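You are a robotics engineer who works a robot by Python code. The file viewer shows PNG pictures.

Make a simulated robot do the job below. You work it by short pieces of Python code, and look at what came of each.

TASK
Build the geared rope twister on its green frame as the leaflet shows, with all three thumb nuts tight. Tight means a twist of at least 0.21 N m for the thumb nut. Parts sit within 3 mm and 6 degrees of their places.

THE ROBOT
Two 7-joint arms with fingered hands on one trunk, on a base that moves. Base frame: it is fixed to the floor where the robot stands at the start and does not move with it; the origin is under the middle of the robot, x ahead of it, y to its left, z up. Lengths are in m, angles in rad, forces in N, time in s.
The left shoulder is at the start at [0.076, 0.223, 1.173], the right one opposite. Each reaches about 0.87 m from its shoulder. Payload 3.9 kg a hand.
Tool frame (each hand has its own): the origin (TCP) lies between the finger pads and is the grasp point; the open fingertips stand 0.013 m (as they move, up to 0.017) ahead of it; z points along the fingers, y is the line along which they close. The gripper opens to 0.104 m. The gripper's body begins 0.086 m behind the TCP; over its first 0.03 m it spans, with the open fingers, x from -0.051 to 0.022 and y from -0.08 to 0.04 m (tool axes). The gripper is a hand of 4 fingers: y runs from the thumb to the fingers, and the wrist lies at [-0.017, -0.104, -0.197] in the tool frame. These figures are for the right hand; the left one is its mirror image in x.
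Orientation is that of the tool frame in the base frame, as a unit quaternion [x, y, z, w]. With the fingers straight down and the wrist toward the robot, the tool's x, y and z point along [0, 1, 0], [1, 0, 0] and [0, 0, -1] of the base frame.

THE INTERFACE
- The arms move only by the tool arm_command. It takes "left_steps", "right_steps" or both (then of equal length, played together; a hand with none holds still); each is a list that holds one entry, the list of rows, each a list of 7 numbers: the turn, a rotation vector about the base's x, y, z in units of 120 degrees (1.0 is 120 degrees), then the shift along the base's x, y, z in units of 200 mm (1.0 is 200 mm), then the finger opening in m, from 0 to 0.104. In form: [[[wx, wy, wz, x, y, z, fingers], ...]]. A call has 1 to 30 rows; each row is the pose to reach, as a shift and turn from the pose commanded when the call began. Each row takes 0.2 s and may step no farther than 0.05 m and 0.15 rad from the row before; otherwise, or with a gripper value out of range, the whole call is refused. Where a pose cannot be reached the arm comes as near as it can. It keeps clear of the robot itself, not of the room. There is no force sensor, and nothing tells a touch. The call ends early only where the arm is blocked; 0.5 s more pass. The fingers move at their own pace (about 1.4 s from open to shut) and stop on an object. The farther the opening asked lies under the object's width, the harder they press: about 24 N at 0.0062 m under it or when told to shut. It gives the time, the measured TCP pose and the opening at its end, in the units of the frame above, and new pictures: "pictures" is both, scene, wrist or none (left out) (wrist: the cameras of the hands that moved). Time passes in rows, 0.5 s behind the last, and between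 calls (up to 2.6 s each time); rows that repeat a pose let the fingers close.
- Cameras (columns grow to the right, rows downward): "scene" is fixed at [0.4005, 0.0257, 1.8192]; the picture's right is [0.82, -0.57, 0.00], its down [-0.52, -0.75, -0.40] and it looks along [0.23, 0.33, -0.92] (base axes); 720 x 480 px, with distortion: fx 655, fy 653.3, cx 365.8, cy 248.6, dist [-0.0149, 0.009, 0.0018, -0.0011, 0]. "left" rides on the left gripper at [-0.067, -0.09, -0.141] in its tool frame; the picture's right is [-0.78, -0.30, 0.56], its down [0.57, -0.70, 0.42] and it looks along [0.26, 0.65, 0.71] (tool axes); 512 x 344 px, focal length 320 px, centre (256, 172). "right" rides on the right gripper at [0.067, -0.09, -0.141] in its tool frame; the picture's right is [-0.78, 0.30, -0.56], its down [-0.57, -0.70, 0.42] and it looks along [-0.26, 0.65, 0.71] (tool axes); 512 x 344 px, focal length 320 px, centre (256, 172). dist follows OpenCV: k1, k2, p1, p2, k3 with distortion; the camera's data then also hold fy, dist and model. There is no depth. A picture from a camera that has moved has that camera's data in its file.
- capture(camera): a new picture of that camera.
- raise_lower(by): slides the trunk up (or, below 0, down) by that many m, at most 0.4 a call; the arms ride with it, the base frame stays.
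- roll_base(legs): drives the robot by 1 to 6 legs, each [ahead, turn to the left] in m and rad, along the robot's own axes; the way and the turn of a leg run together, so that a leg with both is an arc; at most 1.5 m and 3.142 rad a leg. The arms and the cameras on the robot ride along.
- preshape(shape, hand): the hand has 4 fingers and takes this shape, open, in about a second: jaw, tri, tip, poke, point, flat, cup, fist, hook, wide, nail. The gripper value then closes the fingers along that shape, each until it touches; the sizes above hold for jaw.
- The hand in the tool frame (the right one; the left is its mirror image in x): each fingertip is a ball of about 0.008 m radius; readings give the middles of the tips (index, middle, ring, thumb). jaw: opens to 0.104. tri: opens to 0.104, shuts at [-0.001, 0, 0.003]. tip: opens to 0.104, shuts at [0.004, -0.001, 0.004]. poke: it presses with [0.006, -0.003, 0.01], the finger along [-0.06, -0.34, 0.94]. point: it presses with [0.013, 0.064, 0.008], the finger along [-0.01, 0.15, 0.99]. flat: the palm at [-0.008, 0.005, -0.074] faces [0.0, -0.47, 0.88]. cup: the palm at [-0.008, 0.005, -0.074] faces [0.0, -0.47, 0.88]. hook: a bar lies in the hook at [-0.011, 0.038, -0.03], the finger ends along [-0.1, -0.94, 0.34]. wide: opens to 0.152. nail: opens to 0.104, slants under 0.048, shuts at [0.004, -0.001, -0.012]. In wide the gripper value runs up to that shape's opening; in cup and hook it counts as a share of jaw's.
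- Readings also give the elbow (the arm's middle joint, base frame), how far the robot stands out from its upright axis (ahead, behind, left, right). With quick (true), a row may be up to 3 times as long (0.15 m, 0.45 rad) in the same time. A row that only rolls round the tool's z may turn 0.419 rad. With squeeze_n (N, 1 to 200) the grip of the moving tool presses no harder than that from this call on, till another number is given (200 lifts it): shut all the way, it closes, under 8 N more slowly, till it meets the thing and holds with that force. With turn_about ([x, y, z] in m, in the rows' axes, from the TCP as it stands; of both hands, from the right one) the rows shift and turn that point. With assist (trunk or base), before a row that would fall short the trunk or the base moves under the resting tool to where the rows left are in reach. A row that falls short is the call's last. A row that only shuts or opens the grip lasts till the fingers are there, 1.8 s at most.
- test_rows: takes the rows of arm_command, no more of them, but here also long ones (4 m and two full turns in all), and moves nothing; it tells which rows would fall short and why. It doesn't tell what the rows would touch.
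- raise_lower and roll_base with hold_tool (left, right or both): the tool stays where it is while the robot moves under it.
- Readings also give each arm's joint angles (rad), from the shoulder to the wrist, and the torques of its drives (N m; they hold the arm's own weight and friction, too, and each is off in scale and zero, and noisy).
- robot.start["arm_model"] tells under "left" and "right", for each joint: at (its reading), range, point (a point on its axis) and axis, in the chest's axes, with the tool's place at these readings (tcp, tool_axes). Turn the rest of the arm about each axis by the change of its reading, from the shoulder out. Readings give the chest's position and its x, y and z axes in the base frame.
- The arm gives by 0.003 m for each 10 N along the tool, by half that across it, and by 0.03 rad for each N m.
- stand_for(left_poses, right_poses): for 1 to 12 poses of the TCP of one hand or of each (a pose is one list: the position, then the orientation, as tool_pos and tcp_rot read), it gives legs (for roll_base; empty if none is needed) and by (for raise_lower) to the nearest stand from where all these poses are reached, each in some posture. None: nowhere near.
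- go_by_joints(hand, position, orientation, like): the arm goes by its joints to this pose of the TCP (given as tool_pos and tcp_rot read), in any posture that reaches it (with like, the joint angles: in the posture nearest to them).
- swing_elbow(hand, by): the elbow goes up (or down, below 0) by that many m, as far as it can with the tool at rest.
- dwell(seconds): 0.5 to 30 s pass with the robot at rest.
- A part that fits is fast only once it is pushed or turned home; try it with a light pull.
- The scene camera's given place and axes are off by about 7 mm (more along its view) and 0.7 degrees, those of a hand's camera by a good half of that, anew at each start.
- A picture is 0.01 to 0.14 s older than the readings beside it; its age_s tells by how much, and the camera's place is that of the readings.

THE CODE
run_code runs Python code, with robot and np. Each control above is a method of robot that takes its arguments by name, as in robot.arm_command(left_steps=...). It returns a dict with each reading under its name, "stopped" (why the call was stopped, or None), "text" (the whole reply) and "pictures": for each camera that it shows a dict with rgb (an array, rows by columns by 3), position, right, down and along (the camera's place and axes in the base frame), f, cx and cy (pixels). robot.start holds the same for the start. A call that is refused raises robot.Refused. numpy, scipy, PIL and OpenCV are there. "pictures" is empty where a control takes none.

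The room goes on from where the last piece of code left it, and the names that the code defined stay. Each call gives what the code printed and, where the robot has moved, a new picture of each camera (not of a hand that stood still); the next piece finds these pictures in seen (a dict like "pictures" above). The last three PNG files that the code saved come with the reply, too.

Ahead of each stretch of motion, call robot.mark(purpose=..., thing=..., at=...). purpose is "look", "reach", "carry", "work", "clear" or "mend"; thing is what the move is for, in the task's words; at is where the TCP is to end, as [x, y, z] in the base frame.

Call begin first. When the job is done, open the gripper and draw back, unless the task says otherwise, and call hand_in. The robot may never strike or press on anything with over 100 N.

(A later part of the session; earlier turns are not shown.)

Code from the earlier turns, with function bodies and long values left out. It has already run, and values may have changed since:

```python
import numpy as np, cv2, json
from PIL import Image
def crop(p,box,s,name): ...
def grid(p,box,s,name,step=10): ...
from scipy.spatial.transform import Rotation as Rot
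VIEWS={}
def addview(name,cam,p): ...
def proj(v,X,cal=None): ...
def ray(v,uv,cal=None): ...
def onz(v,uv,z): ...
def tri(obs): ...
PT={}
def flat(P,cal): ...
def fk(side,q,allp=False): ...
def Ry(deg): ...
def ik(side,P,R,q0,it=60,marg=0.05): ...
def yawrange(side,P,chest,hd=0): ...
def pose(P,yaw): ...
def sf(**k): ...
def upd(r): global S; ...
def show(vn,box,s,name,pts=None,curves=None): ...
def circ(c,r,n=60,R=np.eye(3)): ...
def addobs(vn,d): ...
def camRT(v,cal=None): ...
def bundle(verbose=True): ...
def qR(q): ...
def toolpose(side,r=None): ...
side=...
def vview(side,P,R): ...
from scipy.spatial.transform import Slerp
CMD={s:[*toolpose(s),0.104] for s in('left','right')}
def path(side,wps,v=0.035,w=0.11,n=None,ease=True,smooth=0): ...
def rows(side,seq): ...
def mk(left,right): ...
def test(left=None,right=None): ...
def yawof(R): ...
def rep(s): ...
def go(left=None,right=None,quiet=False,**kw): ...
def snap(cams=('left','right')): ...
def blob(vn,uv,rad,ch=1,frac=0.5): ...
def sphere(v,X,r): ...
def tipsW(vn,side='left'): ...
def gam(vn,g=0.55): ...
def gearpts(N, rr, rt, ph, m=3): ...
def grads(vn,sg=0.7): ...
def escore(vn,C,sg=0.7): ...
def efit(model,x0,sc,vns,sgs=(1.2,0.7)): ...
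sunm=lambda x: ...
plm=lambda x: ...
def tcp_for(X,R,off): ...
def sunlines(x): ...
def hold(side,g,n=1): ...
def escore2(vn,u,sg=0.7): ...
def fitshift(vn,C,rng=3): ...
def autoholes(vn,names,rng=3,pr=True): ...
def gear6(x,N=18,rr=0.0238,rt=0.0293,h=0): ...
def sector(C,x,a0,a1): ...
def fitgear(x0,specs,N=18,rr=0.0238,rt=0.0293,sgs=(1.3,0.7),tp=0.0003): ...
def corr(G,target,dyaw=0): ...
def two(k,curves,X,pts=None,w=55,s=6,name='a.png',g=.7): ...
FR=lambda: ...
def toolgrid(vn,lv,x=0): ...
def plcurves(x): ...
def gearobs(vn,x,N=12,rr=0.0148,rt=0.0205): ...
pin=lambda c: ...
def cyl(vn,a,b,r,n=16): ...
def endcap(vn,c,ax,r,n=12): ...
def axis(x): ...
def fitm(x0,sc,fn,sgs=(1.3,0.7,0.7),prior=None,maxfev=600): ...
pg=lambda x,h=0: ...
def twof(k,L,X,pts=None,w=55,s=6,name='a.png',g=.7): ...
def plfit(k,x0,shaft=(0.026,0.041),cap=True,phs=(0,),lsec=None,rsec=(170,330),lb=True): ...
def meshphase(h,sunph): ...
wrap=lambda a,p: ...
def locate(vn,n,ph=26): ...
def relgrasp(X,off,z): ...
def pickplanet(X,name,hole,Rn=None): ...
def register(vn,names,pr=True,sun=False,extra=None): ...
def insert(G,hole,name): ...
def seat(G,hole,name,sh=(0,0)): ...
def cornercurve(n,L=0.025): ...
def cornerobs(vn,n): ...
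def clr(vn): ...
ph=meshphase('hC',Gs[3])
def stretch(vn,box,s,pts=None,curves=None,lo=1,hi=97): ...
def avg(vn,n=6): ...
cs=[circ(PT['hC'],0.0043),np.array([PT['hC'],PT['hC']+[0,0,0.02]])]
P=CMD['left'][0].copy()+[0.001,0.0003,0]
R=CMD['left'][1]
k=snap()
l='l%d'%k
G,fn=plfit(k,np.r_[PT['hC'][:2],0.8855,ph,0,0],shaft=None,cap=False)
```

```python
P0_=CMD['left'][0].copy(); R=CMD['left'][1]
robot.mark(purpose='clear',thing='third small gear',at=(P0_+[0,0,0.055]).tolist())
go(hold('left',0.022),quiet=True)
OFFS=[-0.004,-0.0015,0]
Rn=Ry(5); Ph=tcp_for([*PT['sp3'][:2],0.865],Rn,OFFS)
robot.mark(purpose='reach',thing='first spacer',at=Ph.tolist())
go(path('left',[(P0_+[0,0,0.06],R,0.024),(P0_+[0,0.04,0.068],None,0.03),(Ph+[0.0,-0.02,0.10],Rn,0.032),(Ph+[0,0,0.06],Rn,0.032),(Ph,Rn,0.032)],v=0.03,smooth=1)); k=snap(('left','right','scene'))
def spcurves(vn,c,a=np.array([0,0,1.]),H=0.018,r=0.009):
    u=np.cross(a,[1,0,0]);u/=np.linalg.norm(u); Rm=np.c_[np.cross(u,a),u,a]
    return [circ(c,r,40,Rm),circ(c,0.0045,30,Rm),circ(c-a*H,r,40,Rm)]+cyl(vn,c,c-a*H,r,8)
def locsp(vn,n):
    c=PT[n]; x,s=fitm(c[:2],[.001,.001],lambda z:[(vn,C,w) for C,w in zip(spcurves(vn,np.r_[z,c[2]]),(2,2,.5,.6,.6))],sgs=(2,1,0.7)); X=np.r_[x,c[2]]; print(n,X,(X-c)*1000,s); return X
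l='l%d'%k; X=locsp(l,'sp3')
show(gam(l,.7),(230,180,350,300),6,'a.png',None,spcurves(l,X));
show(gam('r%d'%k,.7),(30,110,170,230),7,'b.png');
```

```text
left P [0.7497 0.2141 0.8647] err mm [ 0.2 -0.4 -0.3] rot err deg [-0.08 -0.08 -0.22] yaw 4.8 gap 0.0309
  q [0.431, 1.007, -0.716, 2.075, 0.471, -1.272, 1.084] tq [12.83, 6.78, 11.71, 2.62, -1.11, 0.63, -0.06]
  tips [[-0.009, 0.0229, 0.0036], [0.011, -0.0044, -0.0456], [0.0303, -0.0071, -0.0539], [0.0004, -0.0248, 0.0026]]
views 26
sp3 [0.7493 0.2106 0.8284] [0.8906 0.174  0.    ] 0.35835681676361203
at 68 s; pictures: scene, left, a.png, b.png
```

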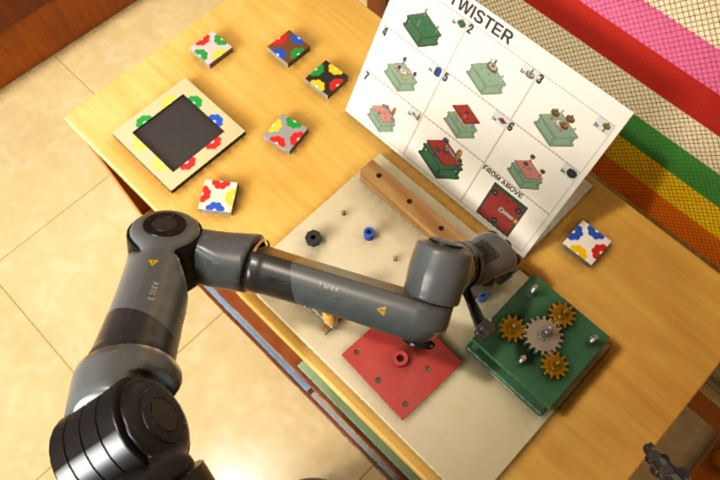

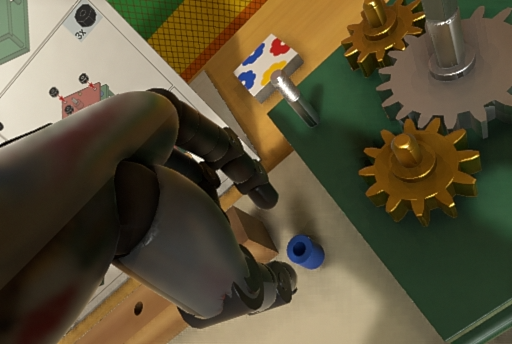

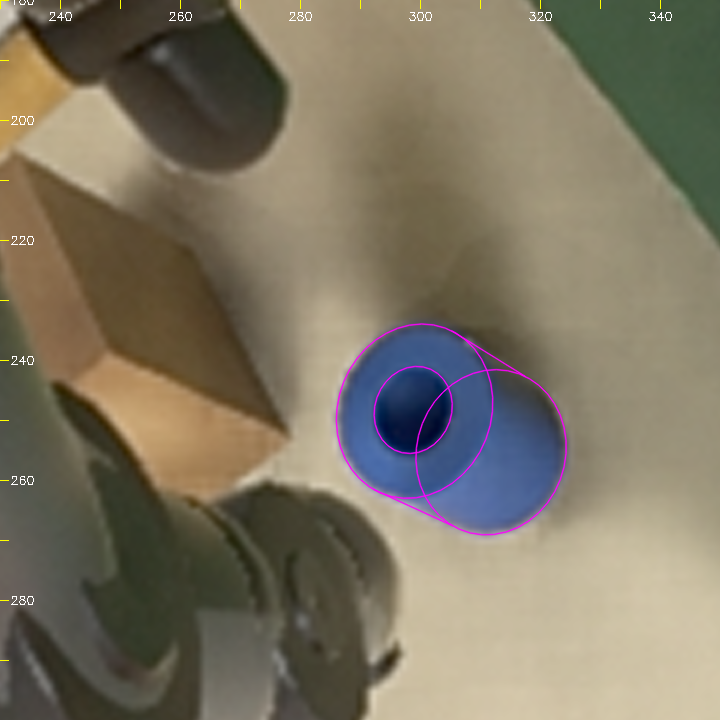

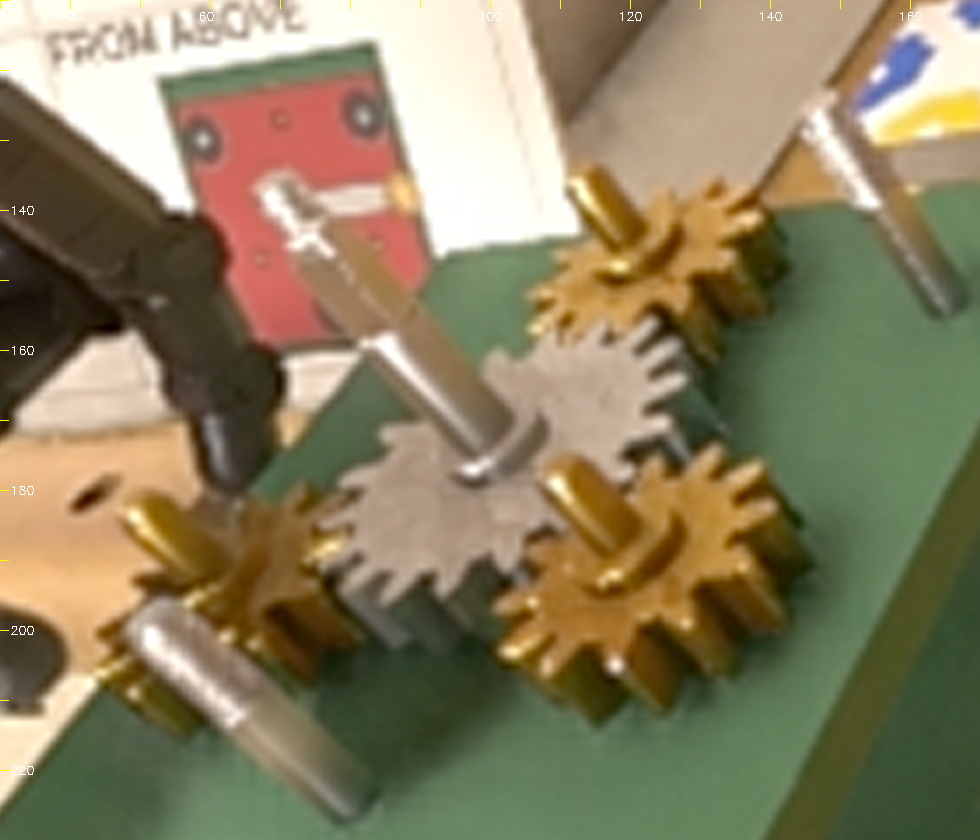

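```python
def pickspacer(X,name):
    R=CMD['left'][1]; Pg=relgrasp(X,OFFS,0.8268)
    robot.mark(purpose='reach',thing=name,at=Pg.tolist())
    go(path('left',[(Pg,R,0.032)],n=5),quiet=True); go(hold('left',0.0),squeeze_n=9)
    assert 0.009<S['left_finger_gap']<0.021
    return Pg,R
Pg,R=pickspacer(X,'first spacer')
Pe=tcp_for([*PT['S1'][:2],0.934],R,OFFS); d=(Pe-Pg)*[1,1,0]
robot.mark(purpose='carry',thing='first spacer',at=Pe.tolist())
seq=[(Pg+[0,0,h],R,0.0) for h in (0.004,0.012,0.026,0.046,0.07)]+[(Pg+d*f+[0,0,h],R,0.0) for f,h in((0.1,0.094),(0.35,0.111),(0.65,0.117),(0.9,0.114),(1,0.109),(1,0.1072))]
go(seq); k=snap(); l,r='l%d'%k,'r%d'%k
register(r,[],sun=True,extra=[cornerobs(r,'g3')]); register(l,[],sun=True)
c=np.r_[PT['S1'][:2],0.9356]
stud=lambda vn,n:cyl(vn,PT[n]-[0,0,0.038],PT[n]-[0,0,0.002],0.004,8)+[circ(PT[n],0.003)]
twof(k,[(v,C,1) for v in(l,r) for C in spcurves(v,c)+stud(v,'S1')],c-[0,0,.015],None,w=40,s=8)
```

```text
left P [0.7503 0.2148 0.8268] err mm [ 0.1 -0.3  0. ] rot err deg [-0.08 -0.08 -0.22] yaw 4.8 gap 0.0112
  q [0.393, 0.967, -0.759, 2.005, 0.393, -1.199, 1.093] tq [12.91, 7.02, 11.37, 3.24, -1.08, 0.52, -0.05]
  tips [[-0.0077, 0.0118, 0.0053], [0.0115, -0.0034, -0.0514], [0.0299, -0.0064, -0.06], [0.0019, -0.0159, 0.0017]]
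left P [0.7913 0.1658 0.9348] err mm [0.4 0.6 0.8] rot err deg [-0.08 -0.08 -0.22] yaw 4.8 gap 0.0116
  q [0.691, 0.88, -0.738, 1.977, 0.571, -1.449, 1.068] tq [15.52, 5.93, 12.12, 2.64, -1.15, 0.66, -0.02]
  tips [[-0.0077, 0.0118, 0.0053], [0.0106, -0.0028, -0.0541], [0.0301, -0.0057, -0.0609], [-0.0005, -0.0161, 0.003]]
views 27
r27 g3 [-1.1  2.1] 0.295
r27 sun [-0.5  0.9] 0.357
r27 d [ 1.2  0.6 -0.2  0.3 -0.8  0.3] res [[-0.2, 0.2], [0.3, -0.7]]
l27 sun [ 2.3 -0.1] 0.437
l27 d [-0.  -0.8  0.2 -0.9  0.1  0.2] res [[-0.1, 0.0]]
at 74 s; pictures: scene, left, a.png
```

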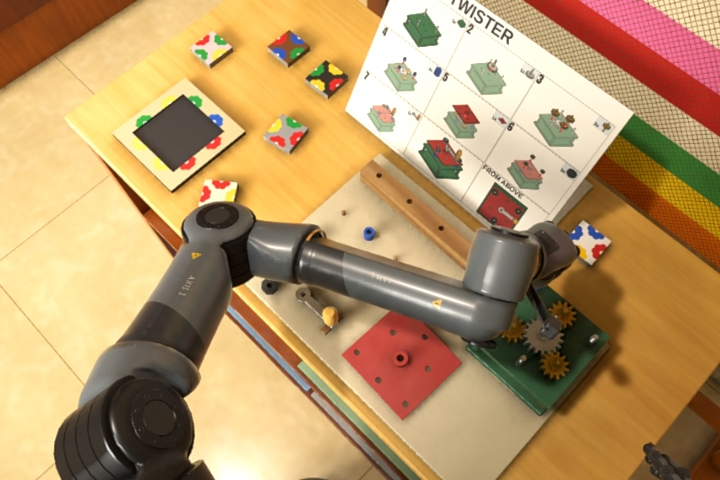

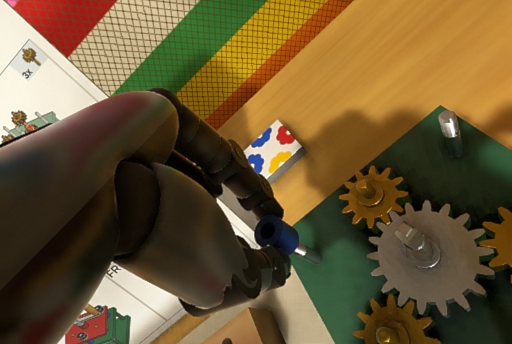

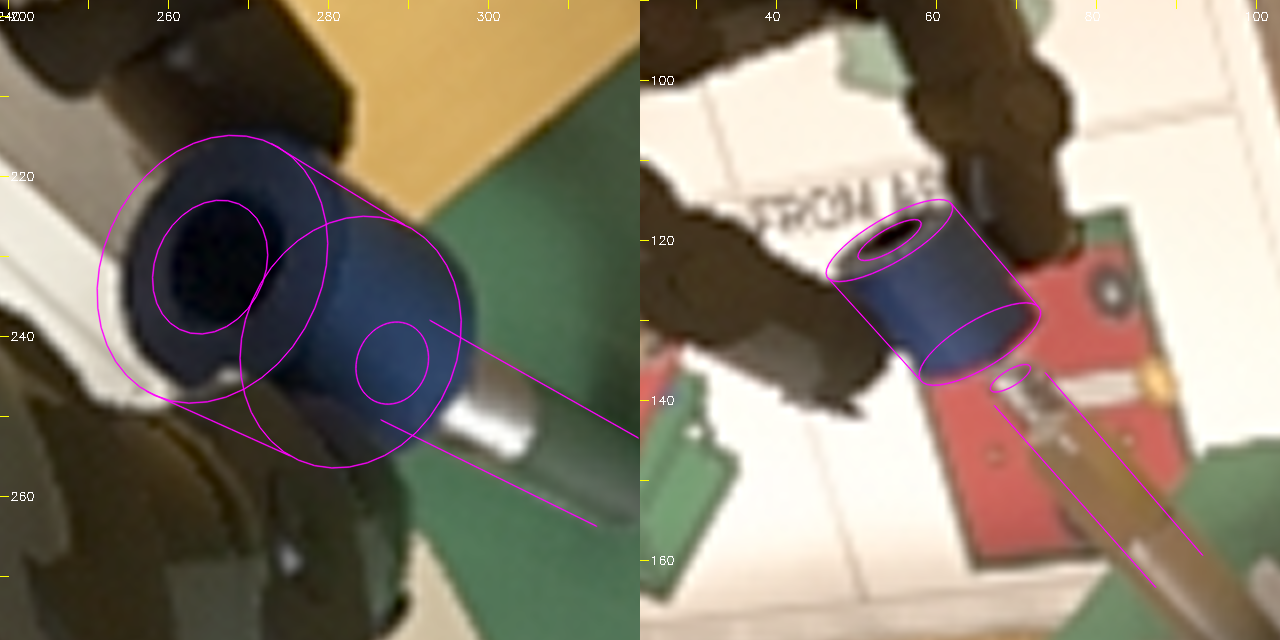

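```python
def basis(a):
    u=np.cross(a,[1,0,0]);u/=np.linalg.norm(u); return np.c_[np.cross(u,a),u,a]
def neararc(vn,c,a,r,span=85,n=20):
    _,t=camRT(VIEWS[vn]); d=t-c; d-=a*(d@a); d/=np.linalg.norm(d); s=np.cross(a,d); th=np.radians(np.linspace(-span,span,n))[:,None]
    return c+r*(np.cos(th)*d+np.sin(th)*s)
def spfit(k,c0,H=0.018,r=0.009,rb=0.0045,views='lr'):
    def fn(z):
        a=axis(np.r_[z[:3],0,z[3:5]]); c=z[:3]; B=basis(a); L=[]
        for ch in views:
            v=ch+str(k); w=1 if ch=='l' else .7
            L+=[(v,circ(c,r,40,B),2*w),(v,circ(c,rb,30,B),1.2*w),(v,neararc(v,c-a*H,a,r),1.2*w)]+[(v,C,.5*w) for C in cyl(v,c,c-a*H,r,8)]
        return L
    z,s=fitm(np.r_[c0,0,0],[.001,.001,.001,2,2],fn,sgs=(2,1.2,.7,.7),maxfev=400); G=np.r_[z[:3],0,z[3:5]]
    print('top',np.round(G,4),round(s,3),'bottom',np.round(G[:3]-axis(G)*H,4)); return G,fn(z)
G,L=spfit(k,c); print(PT['S1'])
twof(k,L,c-[0,0,.015],None,w=40,s=8)
```

```text
top [0.7895 0.1594 0.9361 0.     1.2024 2.4294] 0.37 bottom [0.7887 0.1597 0.9181]
[0.7897 0.1611 0.9113]
at 74 s; pictures: a.png
```

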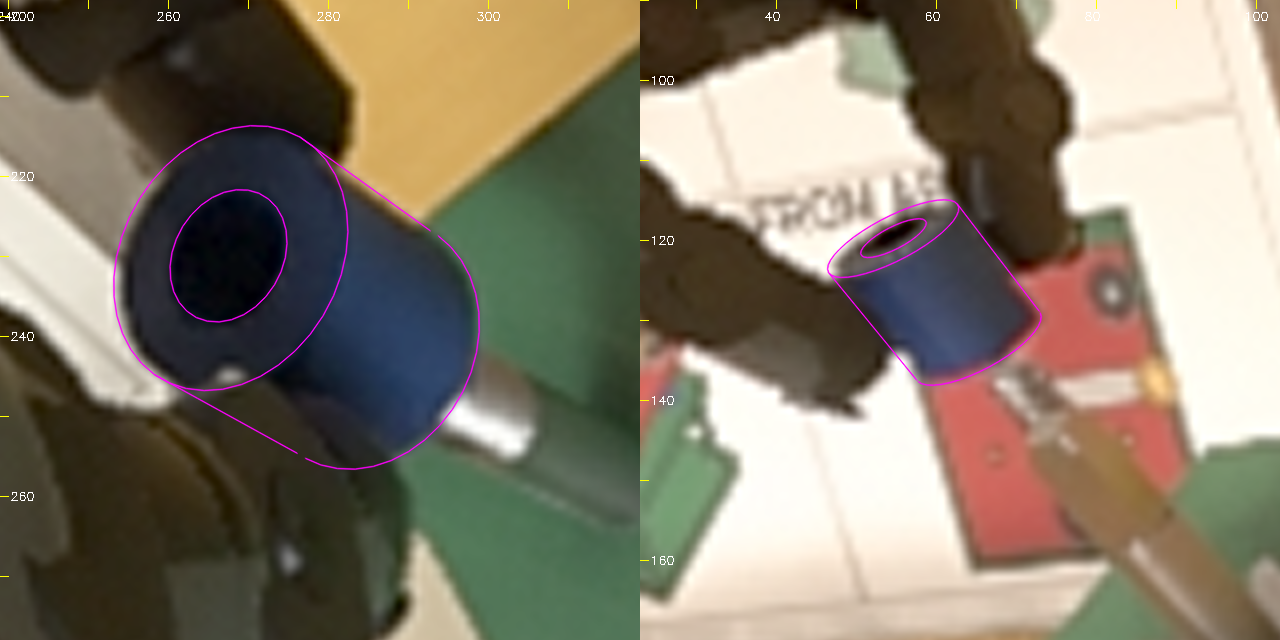

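```python
def startspacer(G,sn,name):
    P,R=corr(G,[*PT[sn][:2],0.9335]); 
    robot.mark(purpose='carry',thing=name,at=(P-[0,0,0.0105]).tolist())
    go([(P+[0,0,0.001],R,0.0)]+[(P-[0,0,h],R,0.0) for h in (0.001,0.004,0.007,0.0105)]); k=snap(); l,r='l%d'%k,'r%d'%k
    register(r,[],False,sun=True); register(l,[],False,sun=(sn!='S2x'))
    G,L=spfit(k,np.r_[PT[sn][:2],0.923]); print(PT[sn]); twof(k,L,G[:3]-[0,0,.015],None,w=40,s=8); return G
G=startspacer(G,'S1','first spacer')
```

```text
left P [0.7916 0.1665 0.9206] err mm [ 0.4 -0.4 -0.3] rot err deg [ 0.1   0.02 -0.29] yaw 4.7 gap 0.0116
  q [0.637, 0.888, -0.742, 1.993, 0.508, -1.382, 1.089] tq [15.46, 5.65, 11.6, 2.41, -1.02, 0.58, -0.07]
  tips [[-0.0077, 0.0118, 0.0053], [0.0106, -0.0028, -0.0541], [0.0301, -0.0057, -0.0609], [-0.0005, -0.0161, 0.003]]
views 28
top [0.7891 0.1614 0.9237 0.     0.3013 0.0317] 0.309 bottom [0.7891 0.1614 0.9057]
[0.7897 0.1611 0.9113]
at 75 s; pictures: scene, left, a.png
```

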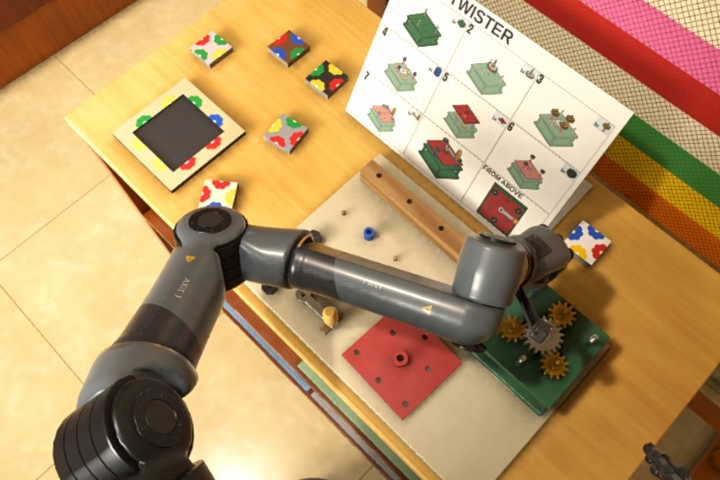

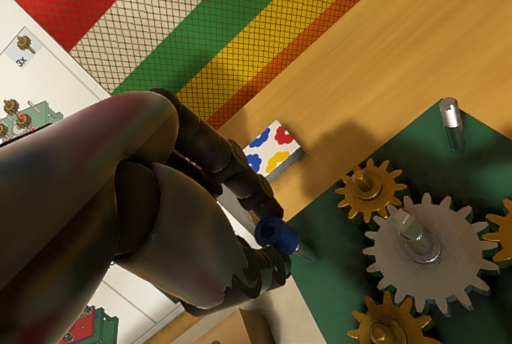

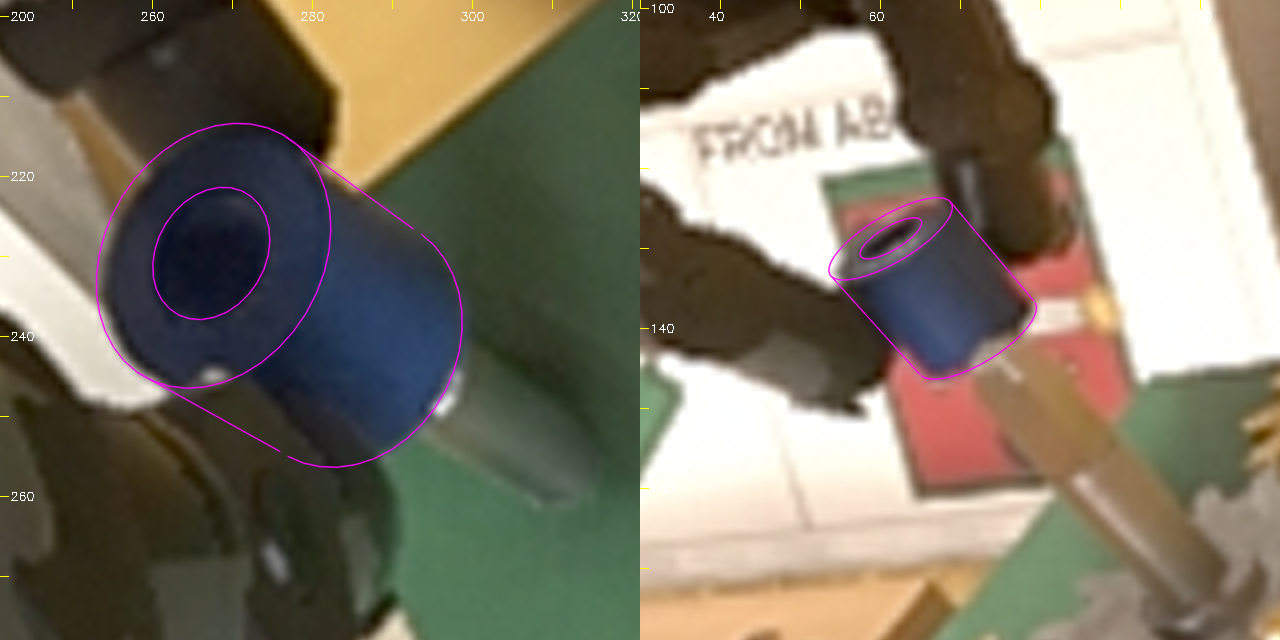

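```python
def seatspacer(G,name):
    P=CMD['left'][0].copy(); R=CMD['left'][1]; dz=G[2]-0.8908
    robot.mark(purpose='carry',thing=name,at=(P-[0,0,dz]).tolist())
    go([(P-[0,0,dz*f],R,0.0) for f in (0.15,0.38,0.62,0.84,1)],quiet=True)
    robot.mark(purpose='clear',thing=name,at=(P+[0,0,0.03]).tolist())
    go(hold('left',0.028),quiet=True)
def tospacer(n,yaw,name,z=0.862):
    P0_=CMD['left'][0].copy(); R=CMD['left'][1]
    Rn=Ry(yaw); Ph=tcp_for([*PT[n][:2],z],Rn,OFFS); u=(Ph-P0_)*[1,1,0]; u/=np.linalg.norm(u)
    robot.mark(purpose='reach',thing=name,at=Ph.tolist())
    go(path('left',[(P0_+[0,0,0.06],R,0.028),(P0_+u*0.04+[0,0,0.08],None,0.032),(Ph-u*0.05+[0,0,0.085],Rn,0.032),(Ph+[0,0,0.035],Rn,0.032),(Ph,Rn,0.032)],smooth=1)); k=snap(('left','right','scene'))
    l='l%d'%k; X=locsp(l,n)
    a=show(gam(l,.7),(230,180,350,300),6,None,None,spcurves(l,X)); b=show(gam('r%d'%k,.7),(30,110,180,230),6,None); Image.fromarray(np.hstack([a,b])).save('a.png')
    return X
seatspacer(G,'first spacer')
X=tospacer('sp2',-10,'second spacer')
```

```text
left P [0.6619 0.4039 0.8612] err mm [-0.1 -0.1 -0.8] rot err deg [0.01 0.16 0.02] yaw -10.0 gap 0.0338
  q [-0.358, 1.316, 0.042, 2.138, 1.002, -0.824, 0.358] tq [7.3, 11.28, 12.31, 1.81, -0.86, 0.99, -0.07]
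  tips [[-0.0092, 0.0228, 0.0035], [0.0104, -0.004, -0.0464], [0.0304, -0.0068, -0.0543], [-0.0002, -0.0245, 0.0033]]
views 29
sp2 [0.6597 0.4001 0.8284] [-0.1397 -0.1851  0.    ] 0.3433227263782785
at 81 s; pictures: scene, left, a.png
```

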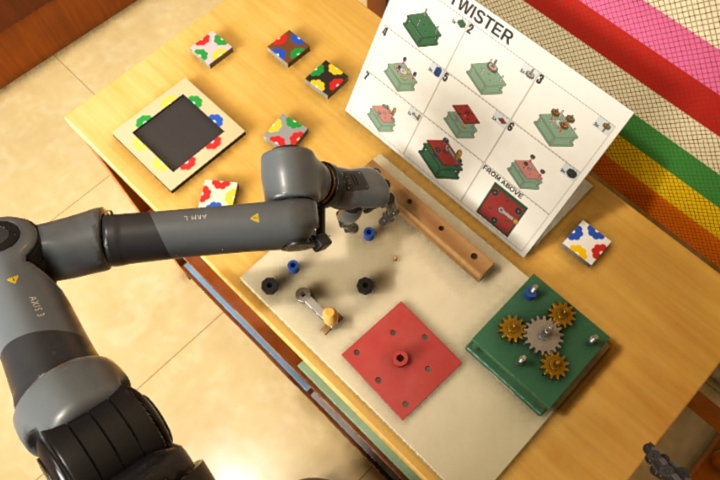

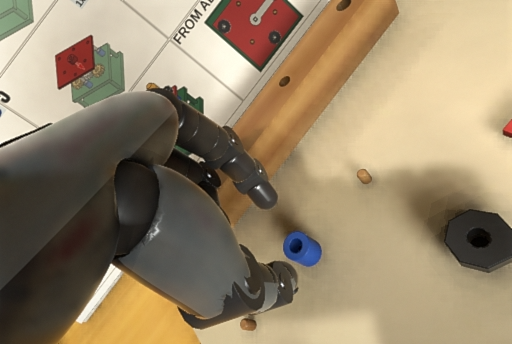

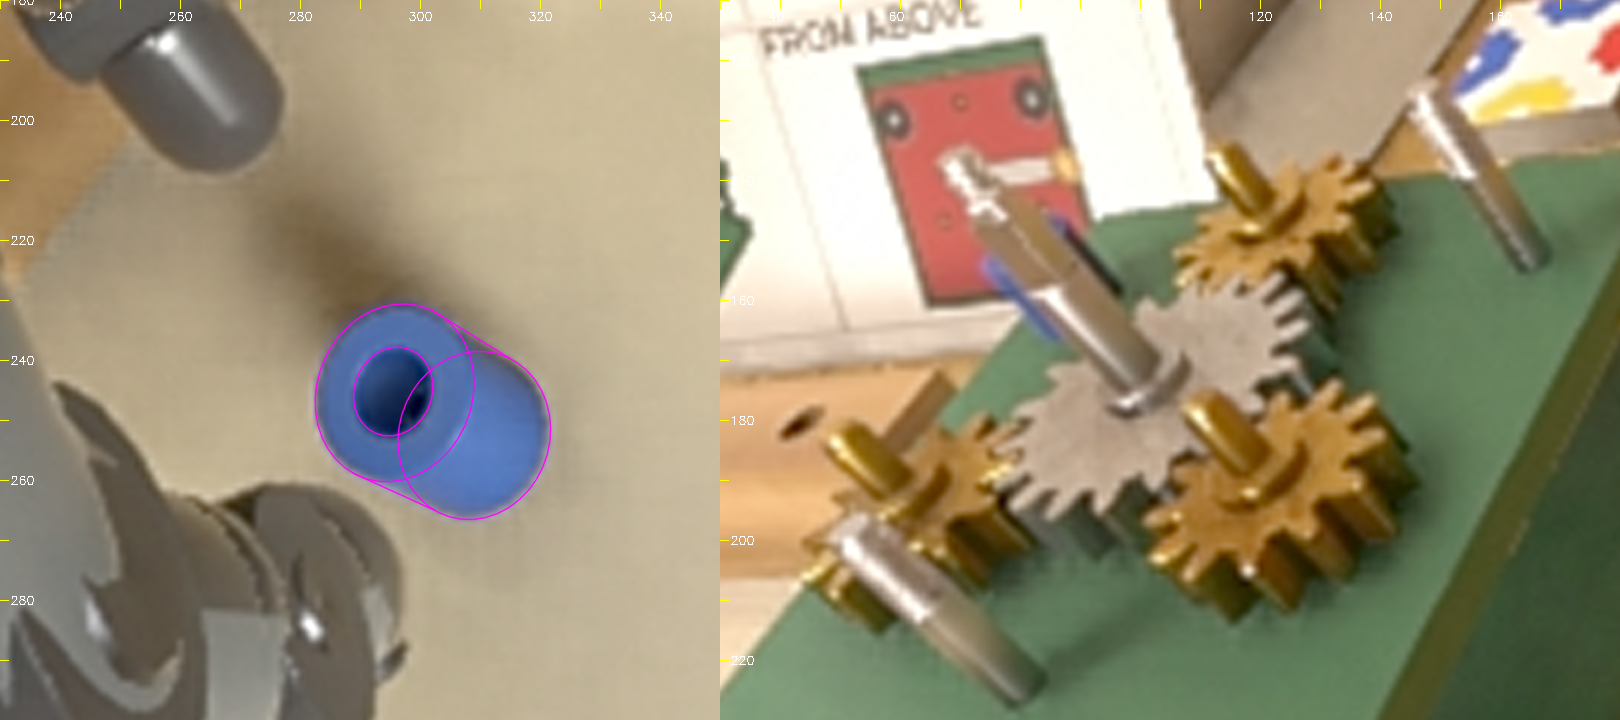

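```python
def carryseq(Pg,R,Pe,Rn,ztop,g=0.0,v=0.04):
    """straight up off the peg, an arc at ztop, straight down at the end"""
    u=(Pe-Pg)*[1,1,0]; D=np.linalg.norm(u); u/=D
    seq=[(Pg+[0,0,h],R,g) for h in (0.004,0.012,0.026)]
    keep=list(CMD['left']); CMD['left']=list(seq[-1])
    a=Pg+u*0.005; a[2]=Pg[2]+0.06; b=Pg+u*min(0.08,D*.4); b[2]=ztop-0.01; b2=Pg+u*D*0.55; b2[2]=ztop; c=Pe-u*0.02; c[2]=ztop; e=Pe+[0,0,0.012]
    seq+=path('left',[(a,R,g),(b,None,g),(b2,Slerp([0,1],Rot.from_matrix([R,Rn]))(0.45).as_matrix(),g),(c,Rn,g),(e,Rn,g),(Pe,Rn,g)],v=v,smooth=1); CMD['left']=keep
    return seq
Pg,R=pickspacer(X,'second spacer')
OFFH=[-0.0055,-0.002,0]
Rn=Ry(0); Pe=tcp_for([*PT['S2'][:2],0.934],Rn,OFFH)
robot.mark(purpose='carry',thing='second spacer',at=Pe.tolist())
seq=carryseq(Pg,R,Pe,Rn,0.97); print(np.array([p for p,_,_ in seq]))
go(seq); k=snap(); l,r='l%d'%k,'r%d'%k
register(r,[],sun=True); register(l,[],extra=[cornerobs(l,'g3'),cornerobs(l,'g2')])
G,L=spfit(k,np.r_[PT['S2'][:2],0.936]); print(PT['S2'])
twof(k,L+[(v,C,1) for v in(l,r) for C in stud(v,'S2')],G[:3]-[0,0,.015],None,w=40,s=8)
```

```text
left P [0.6611 0.404  0.8264] err mm [-0.8  0.1 -0.4] rot err deg [0.   0.   0.02] yaw -10.0 gap 0.014
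  q [-0.319, 1.262, -0.063, 2.089, 0.92, -0.78, 0.356] tq [7.04, 11.45, 12.37, 2.27, -0.81, 0.91, -0.07]
  tips [[-0.009, 0.0115, 0.0039], [0.0105, -0.0042, -0.0501], [0.0297, -0.0069, -0.0579], [0.0007, -0.014, 0.0015]]
[[0.6619 0.4039 0.8308]
 [0.6619 0.4039 0.8388]
 [0.6619 0.4039 0.8528]
 [0.6642 0.3986 0.8728]
 [0.6704 0.3847 0.8987]
 [0.68   0.363  0.9257]
 [0.6913 0.3374 0.9475]
 [0.7044 0.3078 0.96  ]
 [0.7188 0.2751 0.9648]
 [0.7337 0.2417 0.9676]
 [0.7485 0.2081 0.9694]
 [0.7633 0.1746 0.97  ]
 [0.7782 0.141  0.97  ]
 [0.7928 0.1079 0.9687]
 [0.8051 0.0802 0.9613]
 [0.8117 0.0651 0.9473]
 [0.8133 0.0614 0.934 ]]
left P [0.8137 0.0605 0.9337] err mm [ 0.4 -0.9 -0.3] rot err deg [ 0.08  0.08 -0.16] yaw -0.2 gap 0.0141
  q [0.897, 0.665, -0.911, 1.796, 0.55, -1.45, 1.108] tq [18.27, 2.98, 12.02, 2.46, -1.16, 0.61, -0.03]
  tips [[-0.009, 0.0115, 0.0039], [0.0115, -0.0029, -0.0567], [0.0296, -0.0048, -0.0644], [-0.0003, -0.0135, 0.0025]]
views 30
r30 sun [-0.6  0.9] 0.391
r30 d [ 1.1  0.7  0.4  0.2 -0.4  0.1] res [[0.1, -0.1]]
l30 g3 [4. 4.] 0.032
l30 g2 [ 1.4 -2. ] 0.43
l30 d [-0.4 -1.9 -1.1 -0.1 -0.   1.7] res [[0.1, -0.2], [-0.2, 2.2]]
top [  0.8134   0.0592   0.9379   0.     -11.732   18.0542] 0.313 bottom [0.8079 0.0556 0.9211]
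[0.8113 0.0559 0.9112]
at 88 s; pictures: scene, left, a.png
```

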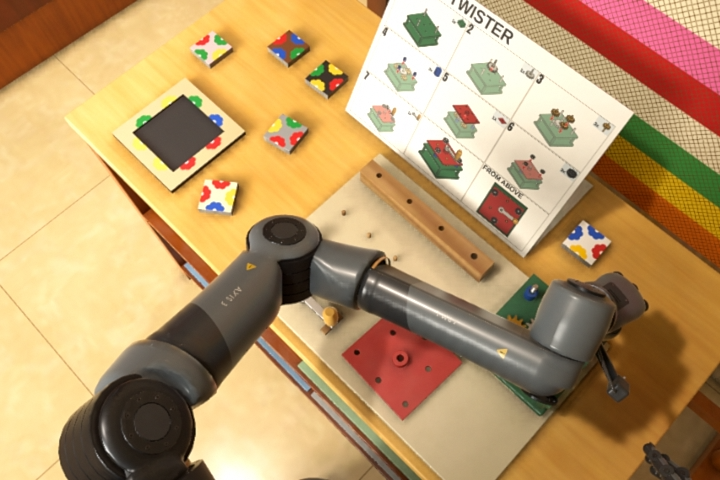

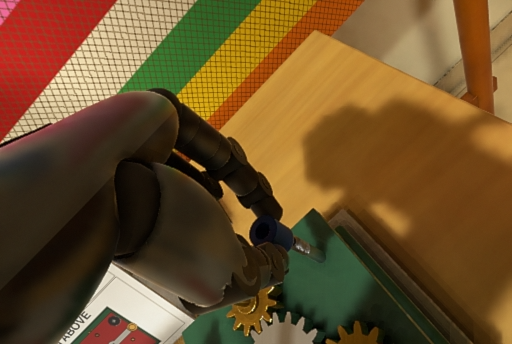

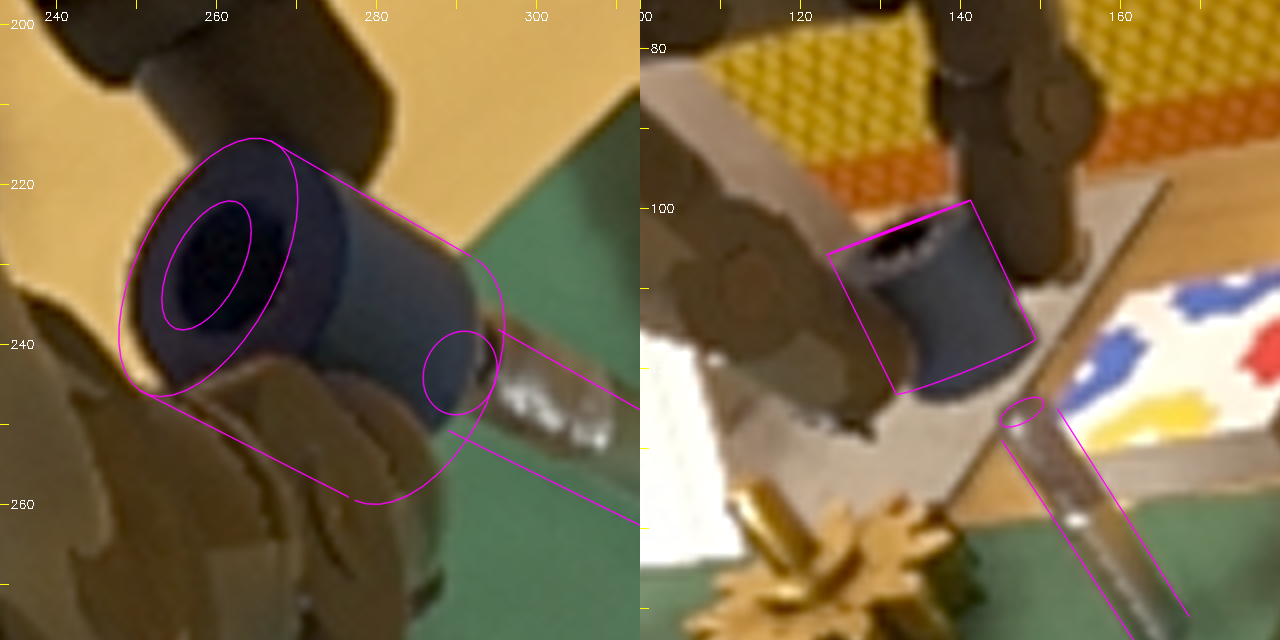

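```python
avg(l,3); avg(r,3)
register(l,[],sun=True,extra=[cornerobs(clr(l),'g2')])
c0=tri({l:(262.5,230.3),r:(132.5,104)}); print(c0)
def spfit(k,c0,H=0.018,r=0.0088,rb=0.0044,views='lr',sgs=(1.0,.7,.7)):
    def fn(z):
        a=axis(np.r_[z[:3],0,z[3:5]]); c=z[:3]; B=basis(a); L=[]
        for ch in views:
            v=ch+str(k); w=1 if ch=='l' else .7
            L+=[(v,circ(c,r,40,B),2*w),(v,circ(c,rb,30,B),1.5*w),(v,neararc(v,c-a*H,a,r),1.2*w)]+[(v,C,.5*w) for C in cyl(v,c,c-a*H,r,8)]
        return L
    z,s=fitm(np.r_[c0,0,0],[.0007,.0007,.0007,2,2],fn,sgs=sgs,maxfev=400,prior=lambda z:1e-4*(z[3]**2+z[4]**2)); G=np.r_[z[:3],0,z[3:5]]
    print('top',np.round(G,4),round(s,3),'bottom',np.round(G[:3]-axis(G)*H,4)); return G,fn(z)
G,L=spfit(k,c0); print(PT['S2'])
twof(k,L+[(v,C,1) for v in(l,r) for C in stud(v,'S2')],G[:3]-[0,0,.015],None,w=40,s=8)
```

```text
l30 g2 [ 1.4 -2. ] 0.429
l30 sun [ 1.9 -2.2] 0.172
l30 d [-0.9 -0.6  0.6 -0.8  1.1  0.1] res [[-0.1, -0.0], [0.0, 0.2]]
[0.8118 0.0587 0.9368]
top [0.8121 0.0591 0.9366 0.     0.7955 3.8078] 0.345 bottom [0.8109 0.0594 0.9186]
[0.8113 0.0559 0.9112]
at 88 s; pictures: a.png
```

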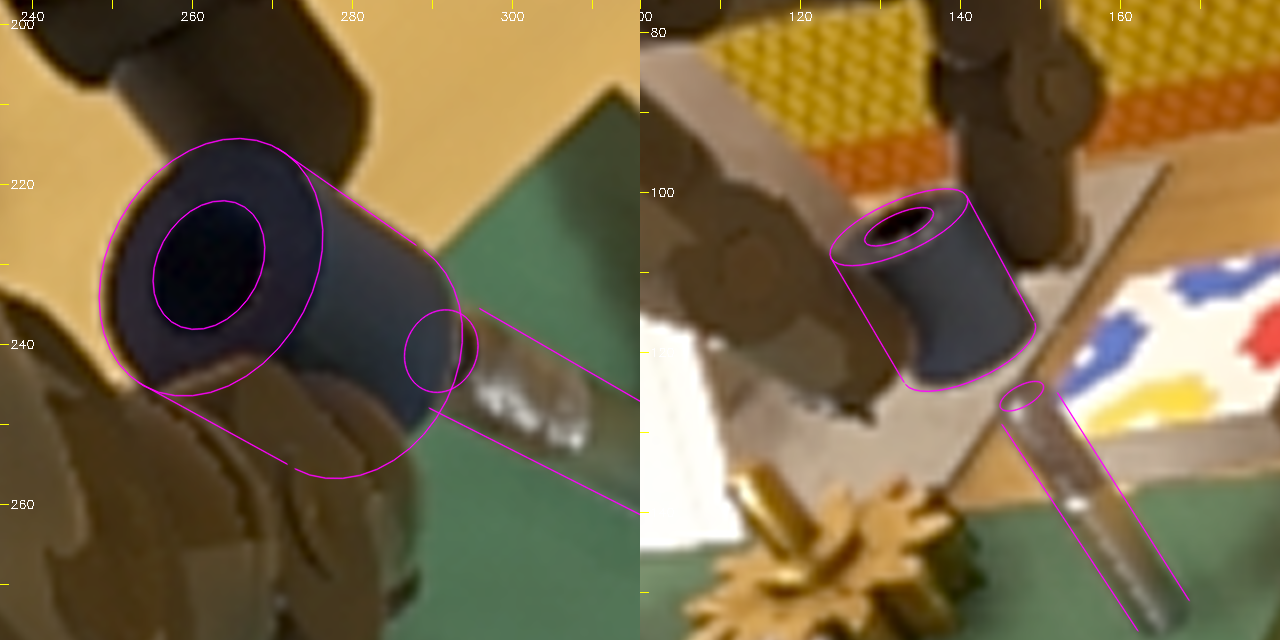

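```python
def startspacer(G,sn,name,corner=None,sun=True):
    P,R=corr(G,[*PT[sn][:2],0.9335]); 
    robot.mark(purpose='carry',thing=name,at=(P-[0,0,0.0105]).tolist())
    go([(P+[0,0,0.002],R,0.0)]+[(P-[0,0,h],R,0.0) for h in (0.0,0.003,0.007,0.0105)]); k=snap(); l,r='l%d'%k,'r%d'%k; avg(l,2)
    register(r,[],False,sun=True); register(l,[],False,sun=sun,extra=[cornerobs(l,corner)] if corner else None)
    G,L=spfit(k,np.r_[PT[sn][:2],0.923]); print(PT[sn]); twof(k,L,G[:3]-[0,0,.015],None,w=40,s=8); return G
G=startspacer(G,'S2','second spacer','g2',False)
```

```text
left P [0.8142 0.0568 0.9264] err mm [ 1.4 -1.4  5.9] rot err deg [-0.09 -0.17 -0.25] yaw -0.2 gap 0.0143
  q [0.852, 0.672, -0.932, 1.826, 0.449, -1.393, 1.152] tq [12.1, 2.84, 6.99, 1.54, -0.04, -0.24, -0.16]
  tips [[-0.0075, 0.0126, 0.0044], [0.0115, -0.0029, -0.0567], [0.0296, -0.0048, -0.0644], [-0.0003, -0.0135, 0.0025]]
views 31
l31 g2 [ 1.7 -0.8] 0.421
top [ 0.8125  0.055   0.9251  0.      5.3827 -0.3247] 0.198 bottom [0.8126 0.0567 0.9072]
[0.8113 0.0559 0.9112]
at 90 s; pictures: scene, left, a.png
```

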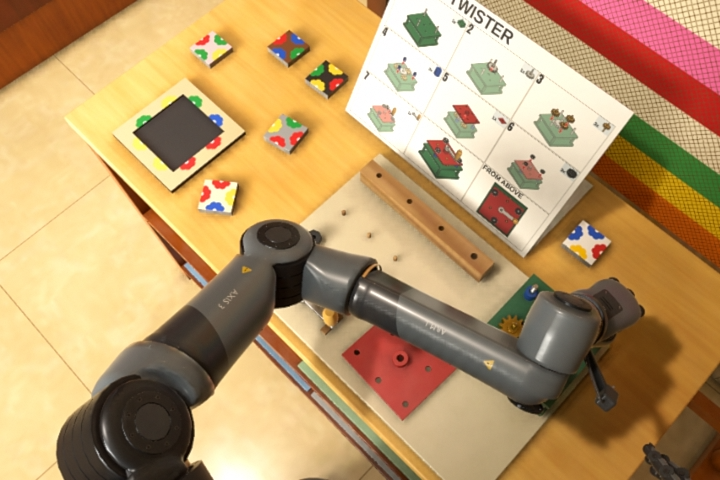

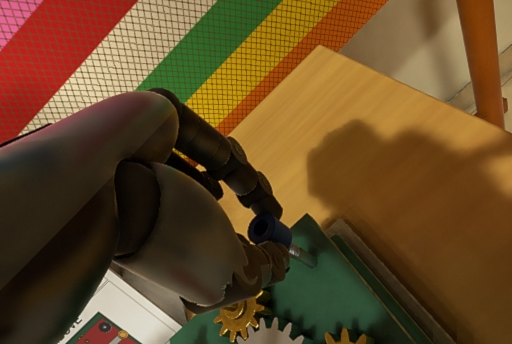

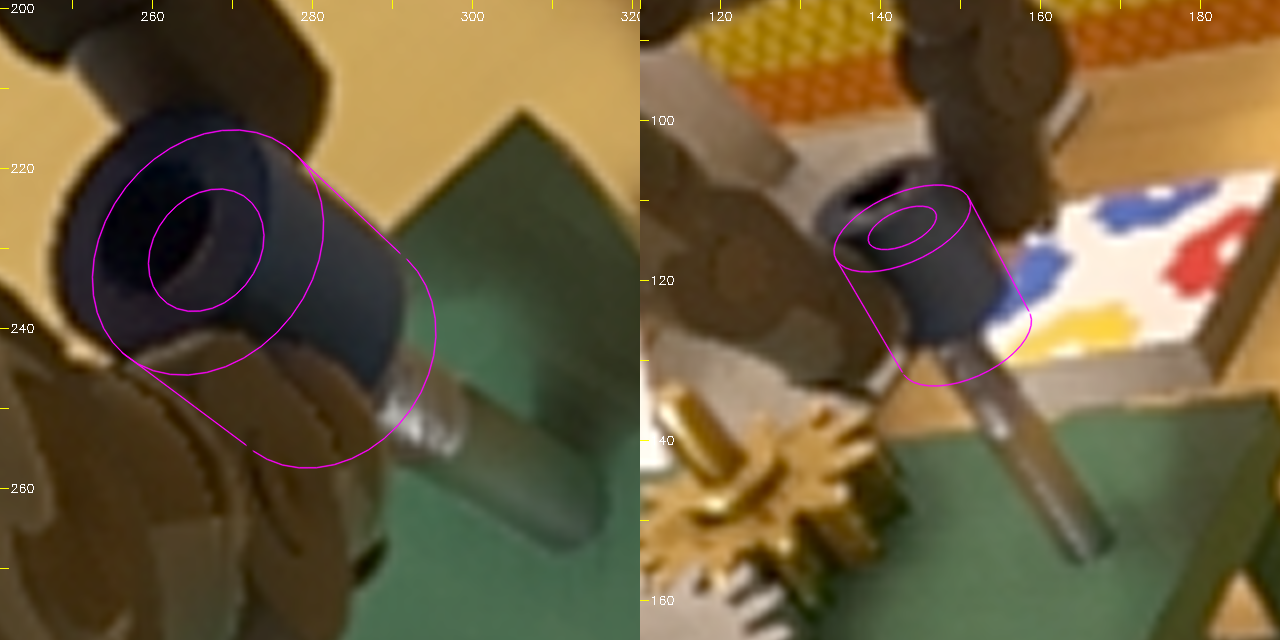

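```python
l,r='l31','r31'; avg(r,3)
c0=tri({l:(261,227),r:(139.5,109)}); print(c0)
G,L=spfit(31,c0); print(PT['S2'])
def studfit(vn,n,z0=0.004,z1=0.036):
    x,s=fitm([0],[0.0005],lambda z:[(vn,C,1) for C in cyl(vn,PT[n]-[0,0,z1]+side(vn,n)*z[0],PT[n]-[0,0,z0]+side(vn,n)*z[0],0.0039,14)],sgs=(1,.7)); return side(vn,n),x[0]
def side(vn,n):
    _,t=camRT(VIEWS[vn]); s=np.cross([0,0,1],PT[n]-t); return s/np.linalg.norm(s)
for v in (l,r): print(v,studfit(v,'S2',0.008))
twof(31,L+[(v,C,1) for v in(l,r) for C in stud(v,'S2')],G[:3]-[0,0,.02],None,w=32,s=10)
```

```text
[0.8121 0.0551 0.9307]
top [0.8125 0.0555 0.9304 0.     0.6341 2.5615] 0.353 bottom [0.8117 0.0557 0.9124]
[0.8113 0.0559 0.9112]
l31 (array([-0.5248,  0.8512,  0.    ]), np.float64(0.0001328125))
r31 (array([-0.8028,  0.5963,  0.    ]), np.float64(0.00046484375000000003))
at 90 s; pictures: a.png
```

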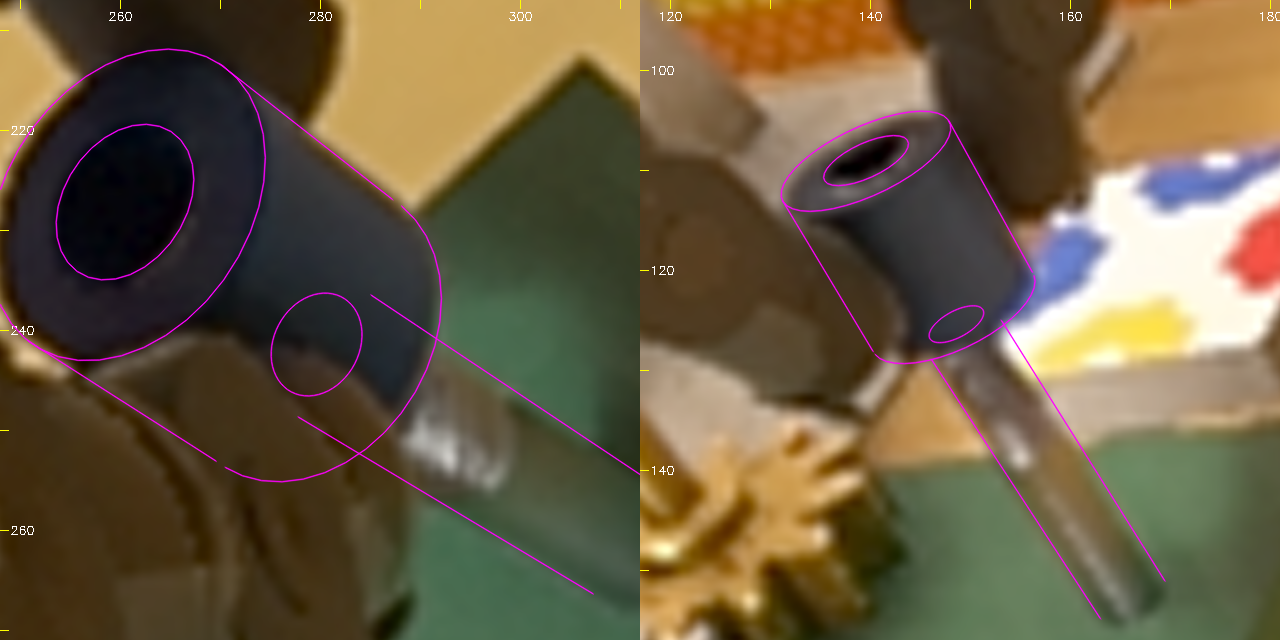

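```python
P=CMD['left'][0].copy(); R=CMD['left'][1]
Gt=G.copy(); Gt[2]-=0.0059
P,R=corr(Gt,[0.8108,0.0556,0.9318])
robot.mark(purpose='mend',thing='second spacer',at=P.tolist())
go([(CMD['left'][0]+[0,0,0.006],CMD['left'][1],0.0),(P,R,0.0)]); k=snap(); l,r='l%d'%k,'r%d'%k; avg(l,3); avg(r,3)
register(r,[],False,sun=True); register(l,[],False,extra=[cornerobs(l,'g2')])
G,L=spfit(k,np.r_[0.8108,0.0556,0.9318])
def studxy(k,n,z0=0.008):
    o=[studfit(c+str(k),n,z0) for c in 'lr']; print([(np.round(a,2),round(b*1000,2)) for a,b in o]); return o
o=studxy(k,'S2'); b=G[:3]-axis(G)*0.018; print('spacer-stud lateral mm',[round(((b-PT['S2'])@s-x)*1000,2) for s,x in o])
twof(k,L+[(v,C,1) for v in(l,r) for C in stud(v,'S2')],G[:3]-[0,0,.02],None,w=32,s=10)
```

```text
left P [0.81   0.059  0.9285] err mm [-1.3  0.8  0.8] rot err deg [ 0.24  0.12 -0.48] yaw -0.4 gap 0.0141
  q [0.831, 0.684, -0.935, 1.857, 0.4, -1.377, 1.173] tq [17.12, 4.12, 12.42, 2.67, -1.05, 0.6, -0.09]
  tips [[-0.0075, 0.0126, 0.0044], [0.0115, -0.0029, -0.0567], [0.0296, -0.0048, -0.0644], [-0.0004, -0.0139, 0.0022]]
views 32
l32 g2 [ 2.2 -1.7] 0.43
top [ 0.8103  0.0563  0.9298  0.     -1.7325 -1.9132] 0.344 bottom [0.8109 0.0558 0.9118]
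[(array([-0.49,  0.87,  0.  ]), np.float64(0.24)), (array([-0.81,  0.59,  0.  ]), np.float64(0.34))]
spacer-stud lateral mm [np.float64(-0.17), np.float64(-0.07)]
at 90 s; pictures: scene, a.png
```

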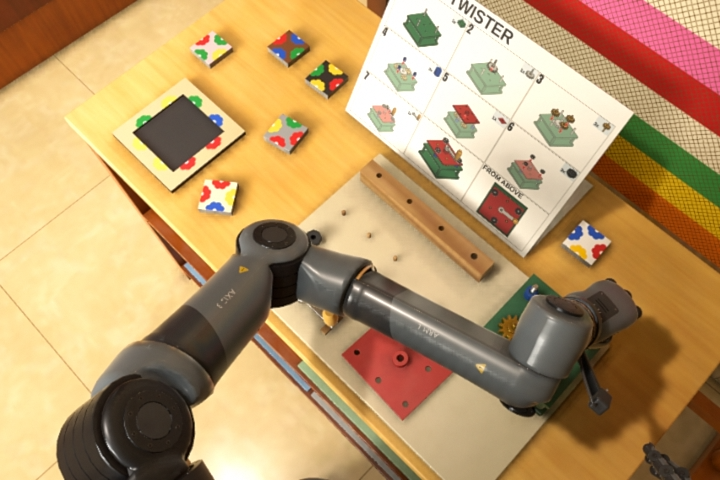

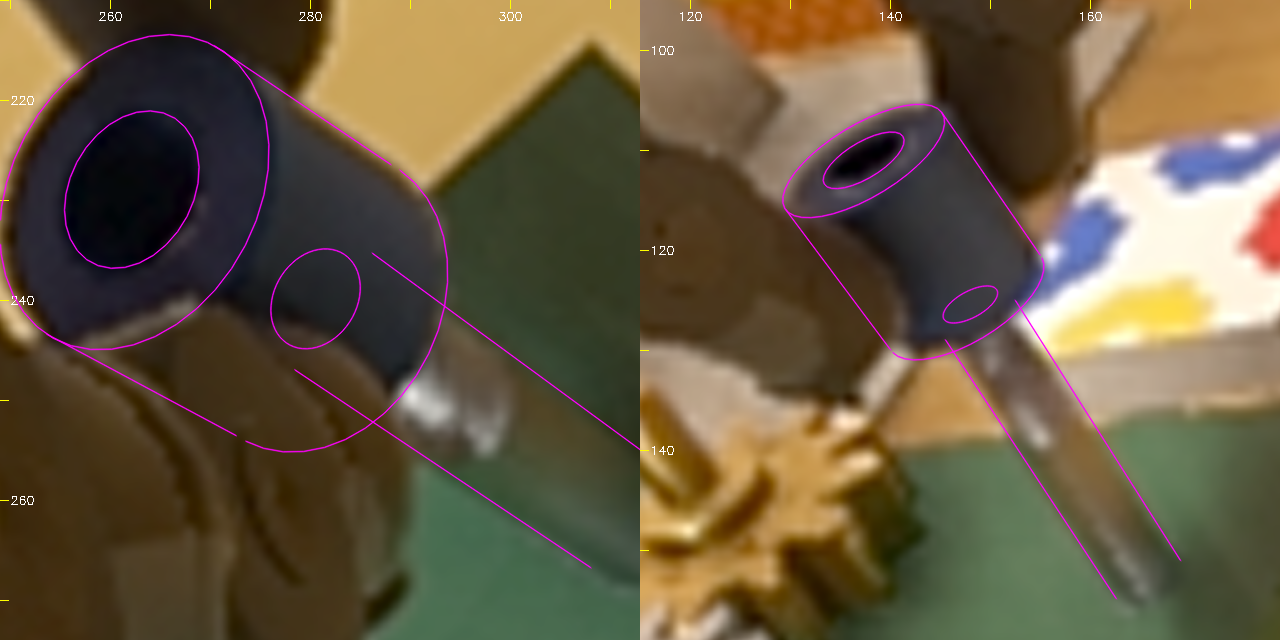

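```python
P=CMD['left'][0].copy()+[-0.0003,0.0003,0]; R=CMD['left'][1]
robot.mark(purpose='carry',thing='second spacer',at=(P-[0,0,0.005]).tolist())
go([(P-[0,0,h],R,0.0) for h in (0.001,0.002,0.0035,0.005)]); k=snap(); l,r='l%d'%k,'r%d'%k; avg(l,2); avg(r,2)
register(r,[],False,sun=True); register(l,[],False,extra=[cornerobs(l,'g2')])
Pm,Rm=toolpose('left'); P32,_=toolpose('left',VIEWS['l32']['S'])
G,L=spfit(k,G[:3]+Pm-P32)
twof(k,L+[(v,C,1) for v in(l,r) for C in stud(v,'S2')],G[:3]-[0,0,.02],None,w=32,s=10)
```

```text
left P [0.812  0.0586 0.9239] err mm [1.  0.1 1.2] rot err deg [ 0.23  0.12 -0.32] yaw -0.3 gap 0.0141
  q [0.826, 0.682, -0.941, 1.852, 0.393, -1.37, 1.175] tq [16.87, 3.18, 12.02, 2.67, -1.22, 0.63, -0.01]
  tips [[-0.0075, 0.0126, 0.0044], [0.0115, -0.0029, -0.0567], [0.0296, -0.0048, -0.0644], [-0.0004, -0.0139, 0.0022]]
views 33
l33 g2 [ 1.3 -2.3] 0.439
top [ 0.8103  0.0562  0.9259  0.     -1.7501 -1.2381] 0.337 bottom [0.8106 0.0556 0.9079]
at 91 s; pictures: scene, left, a.png
```

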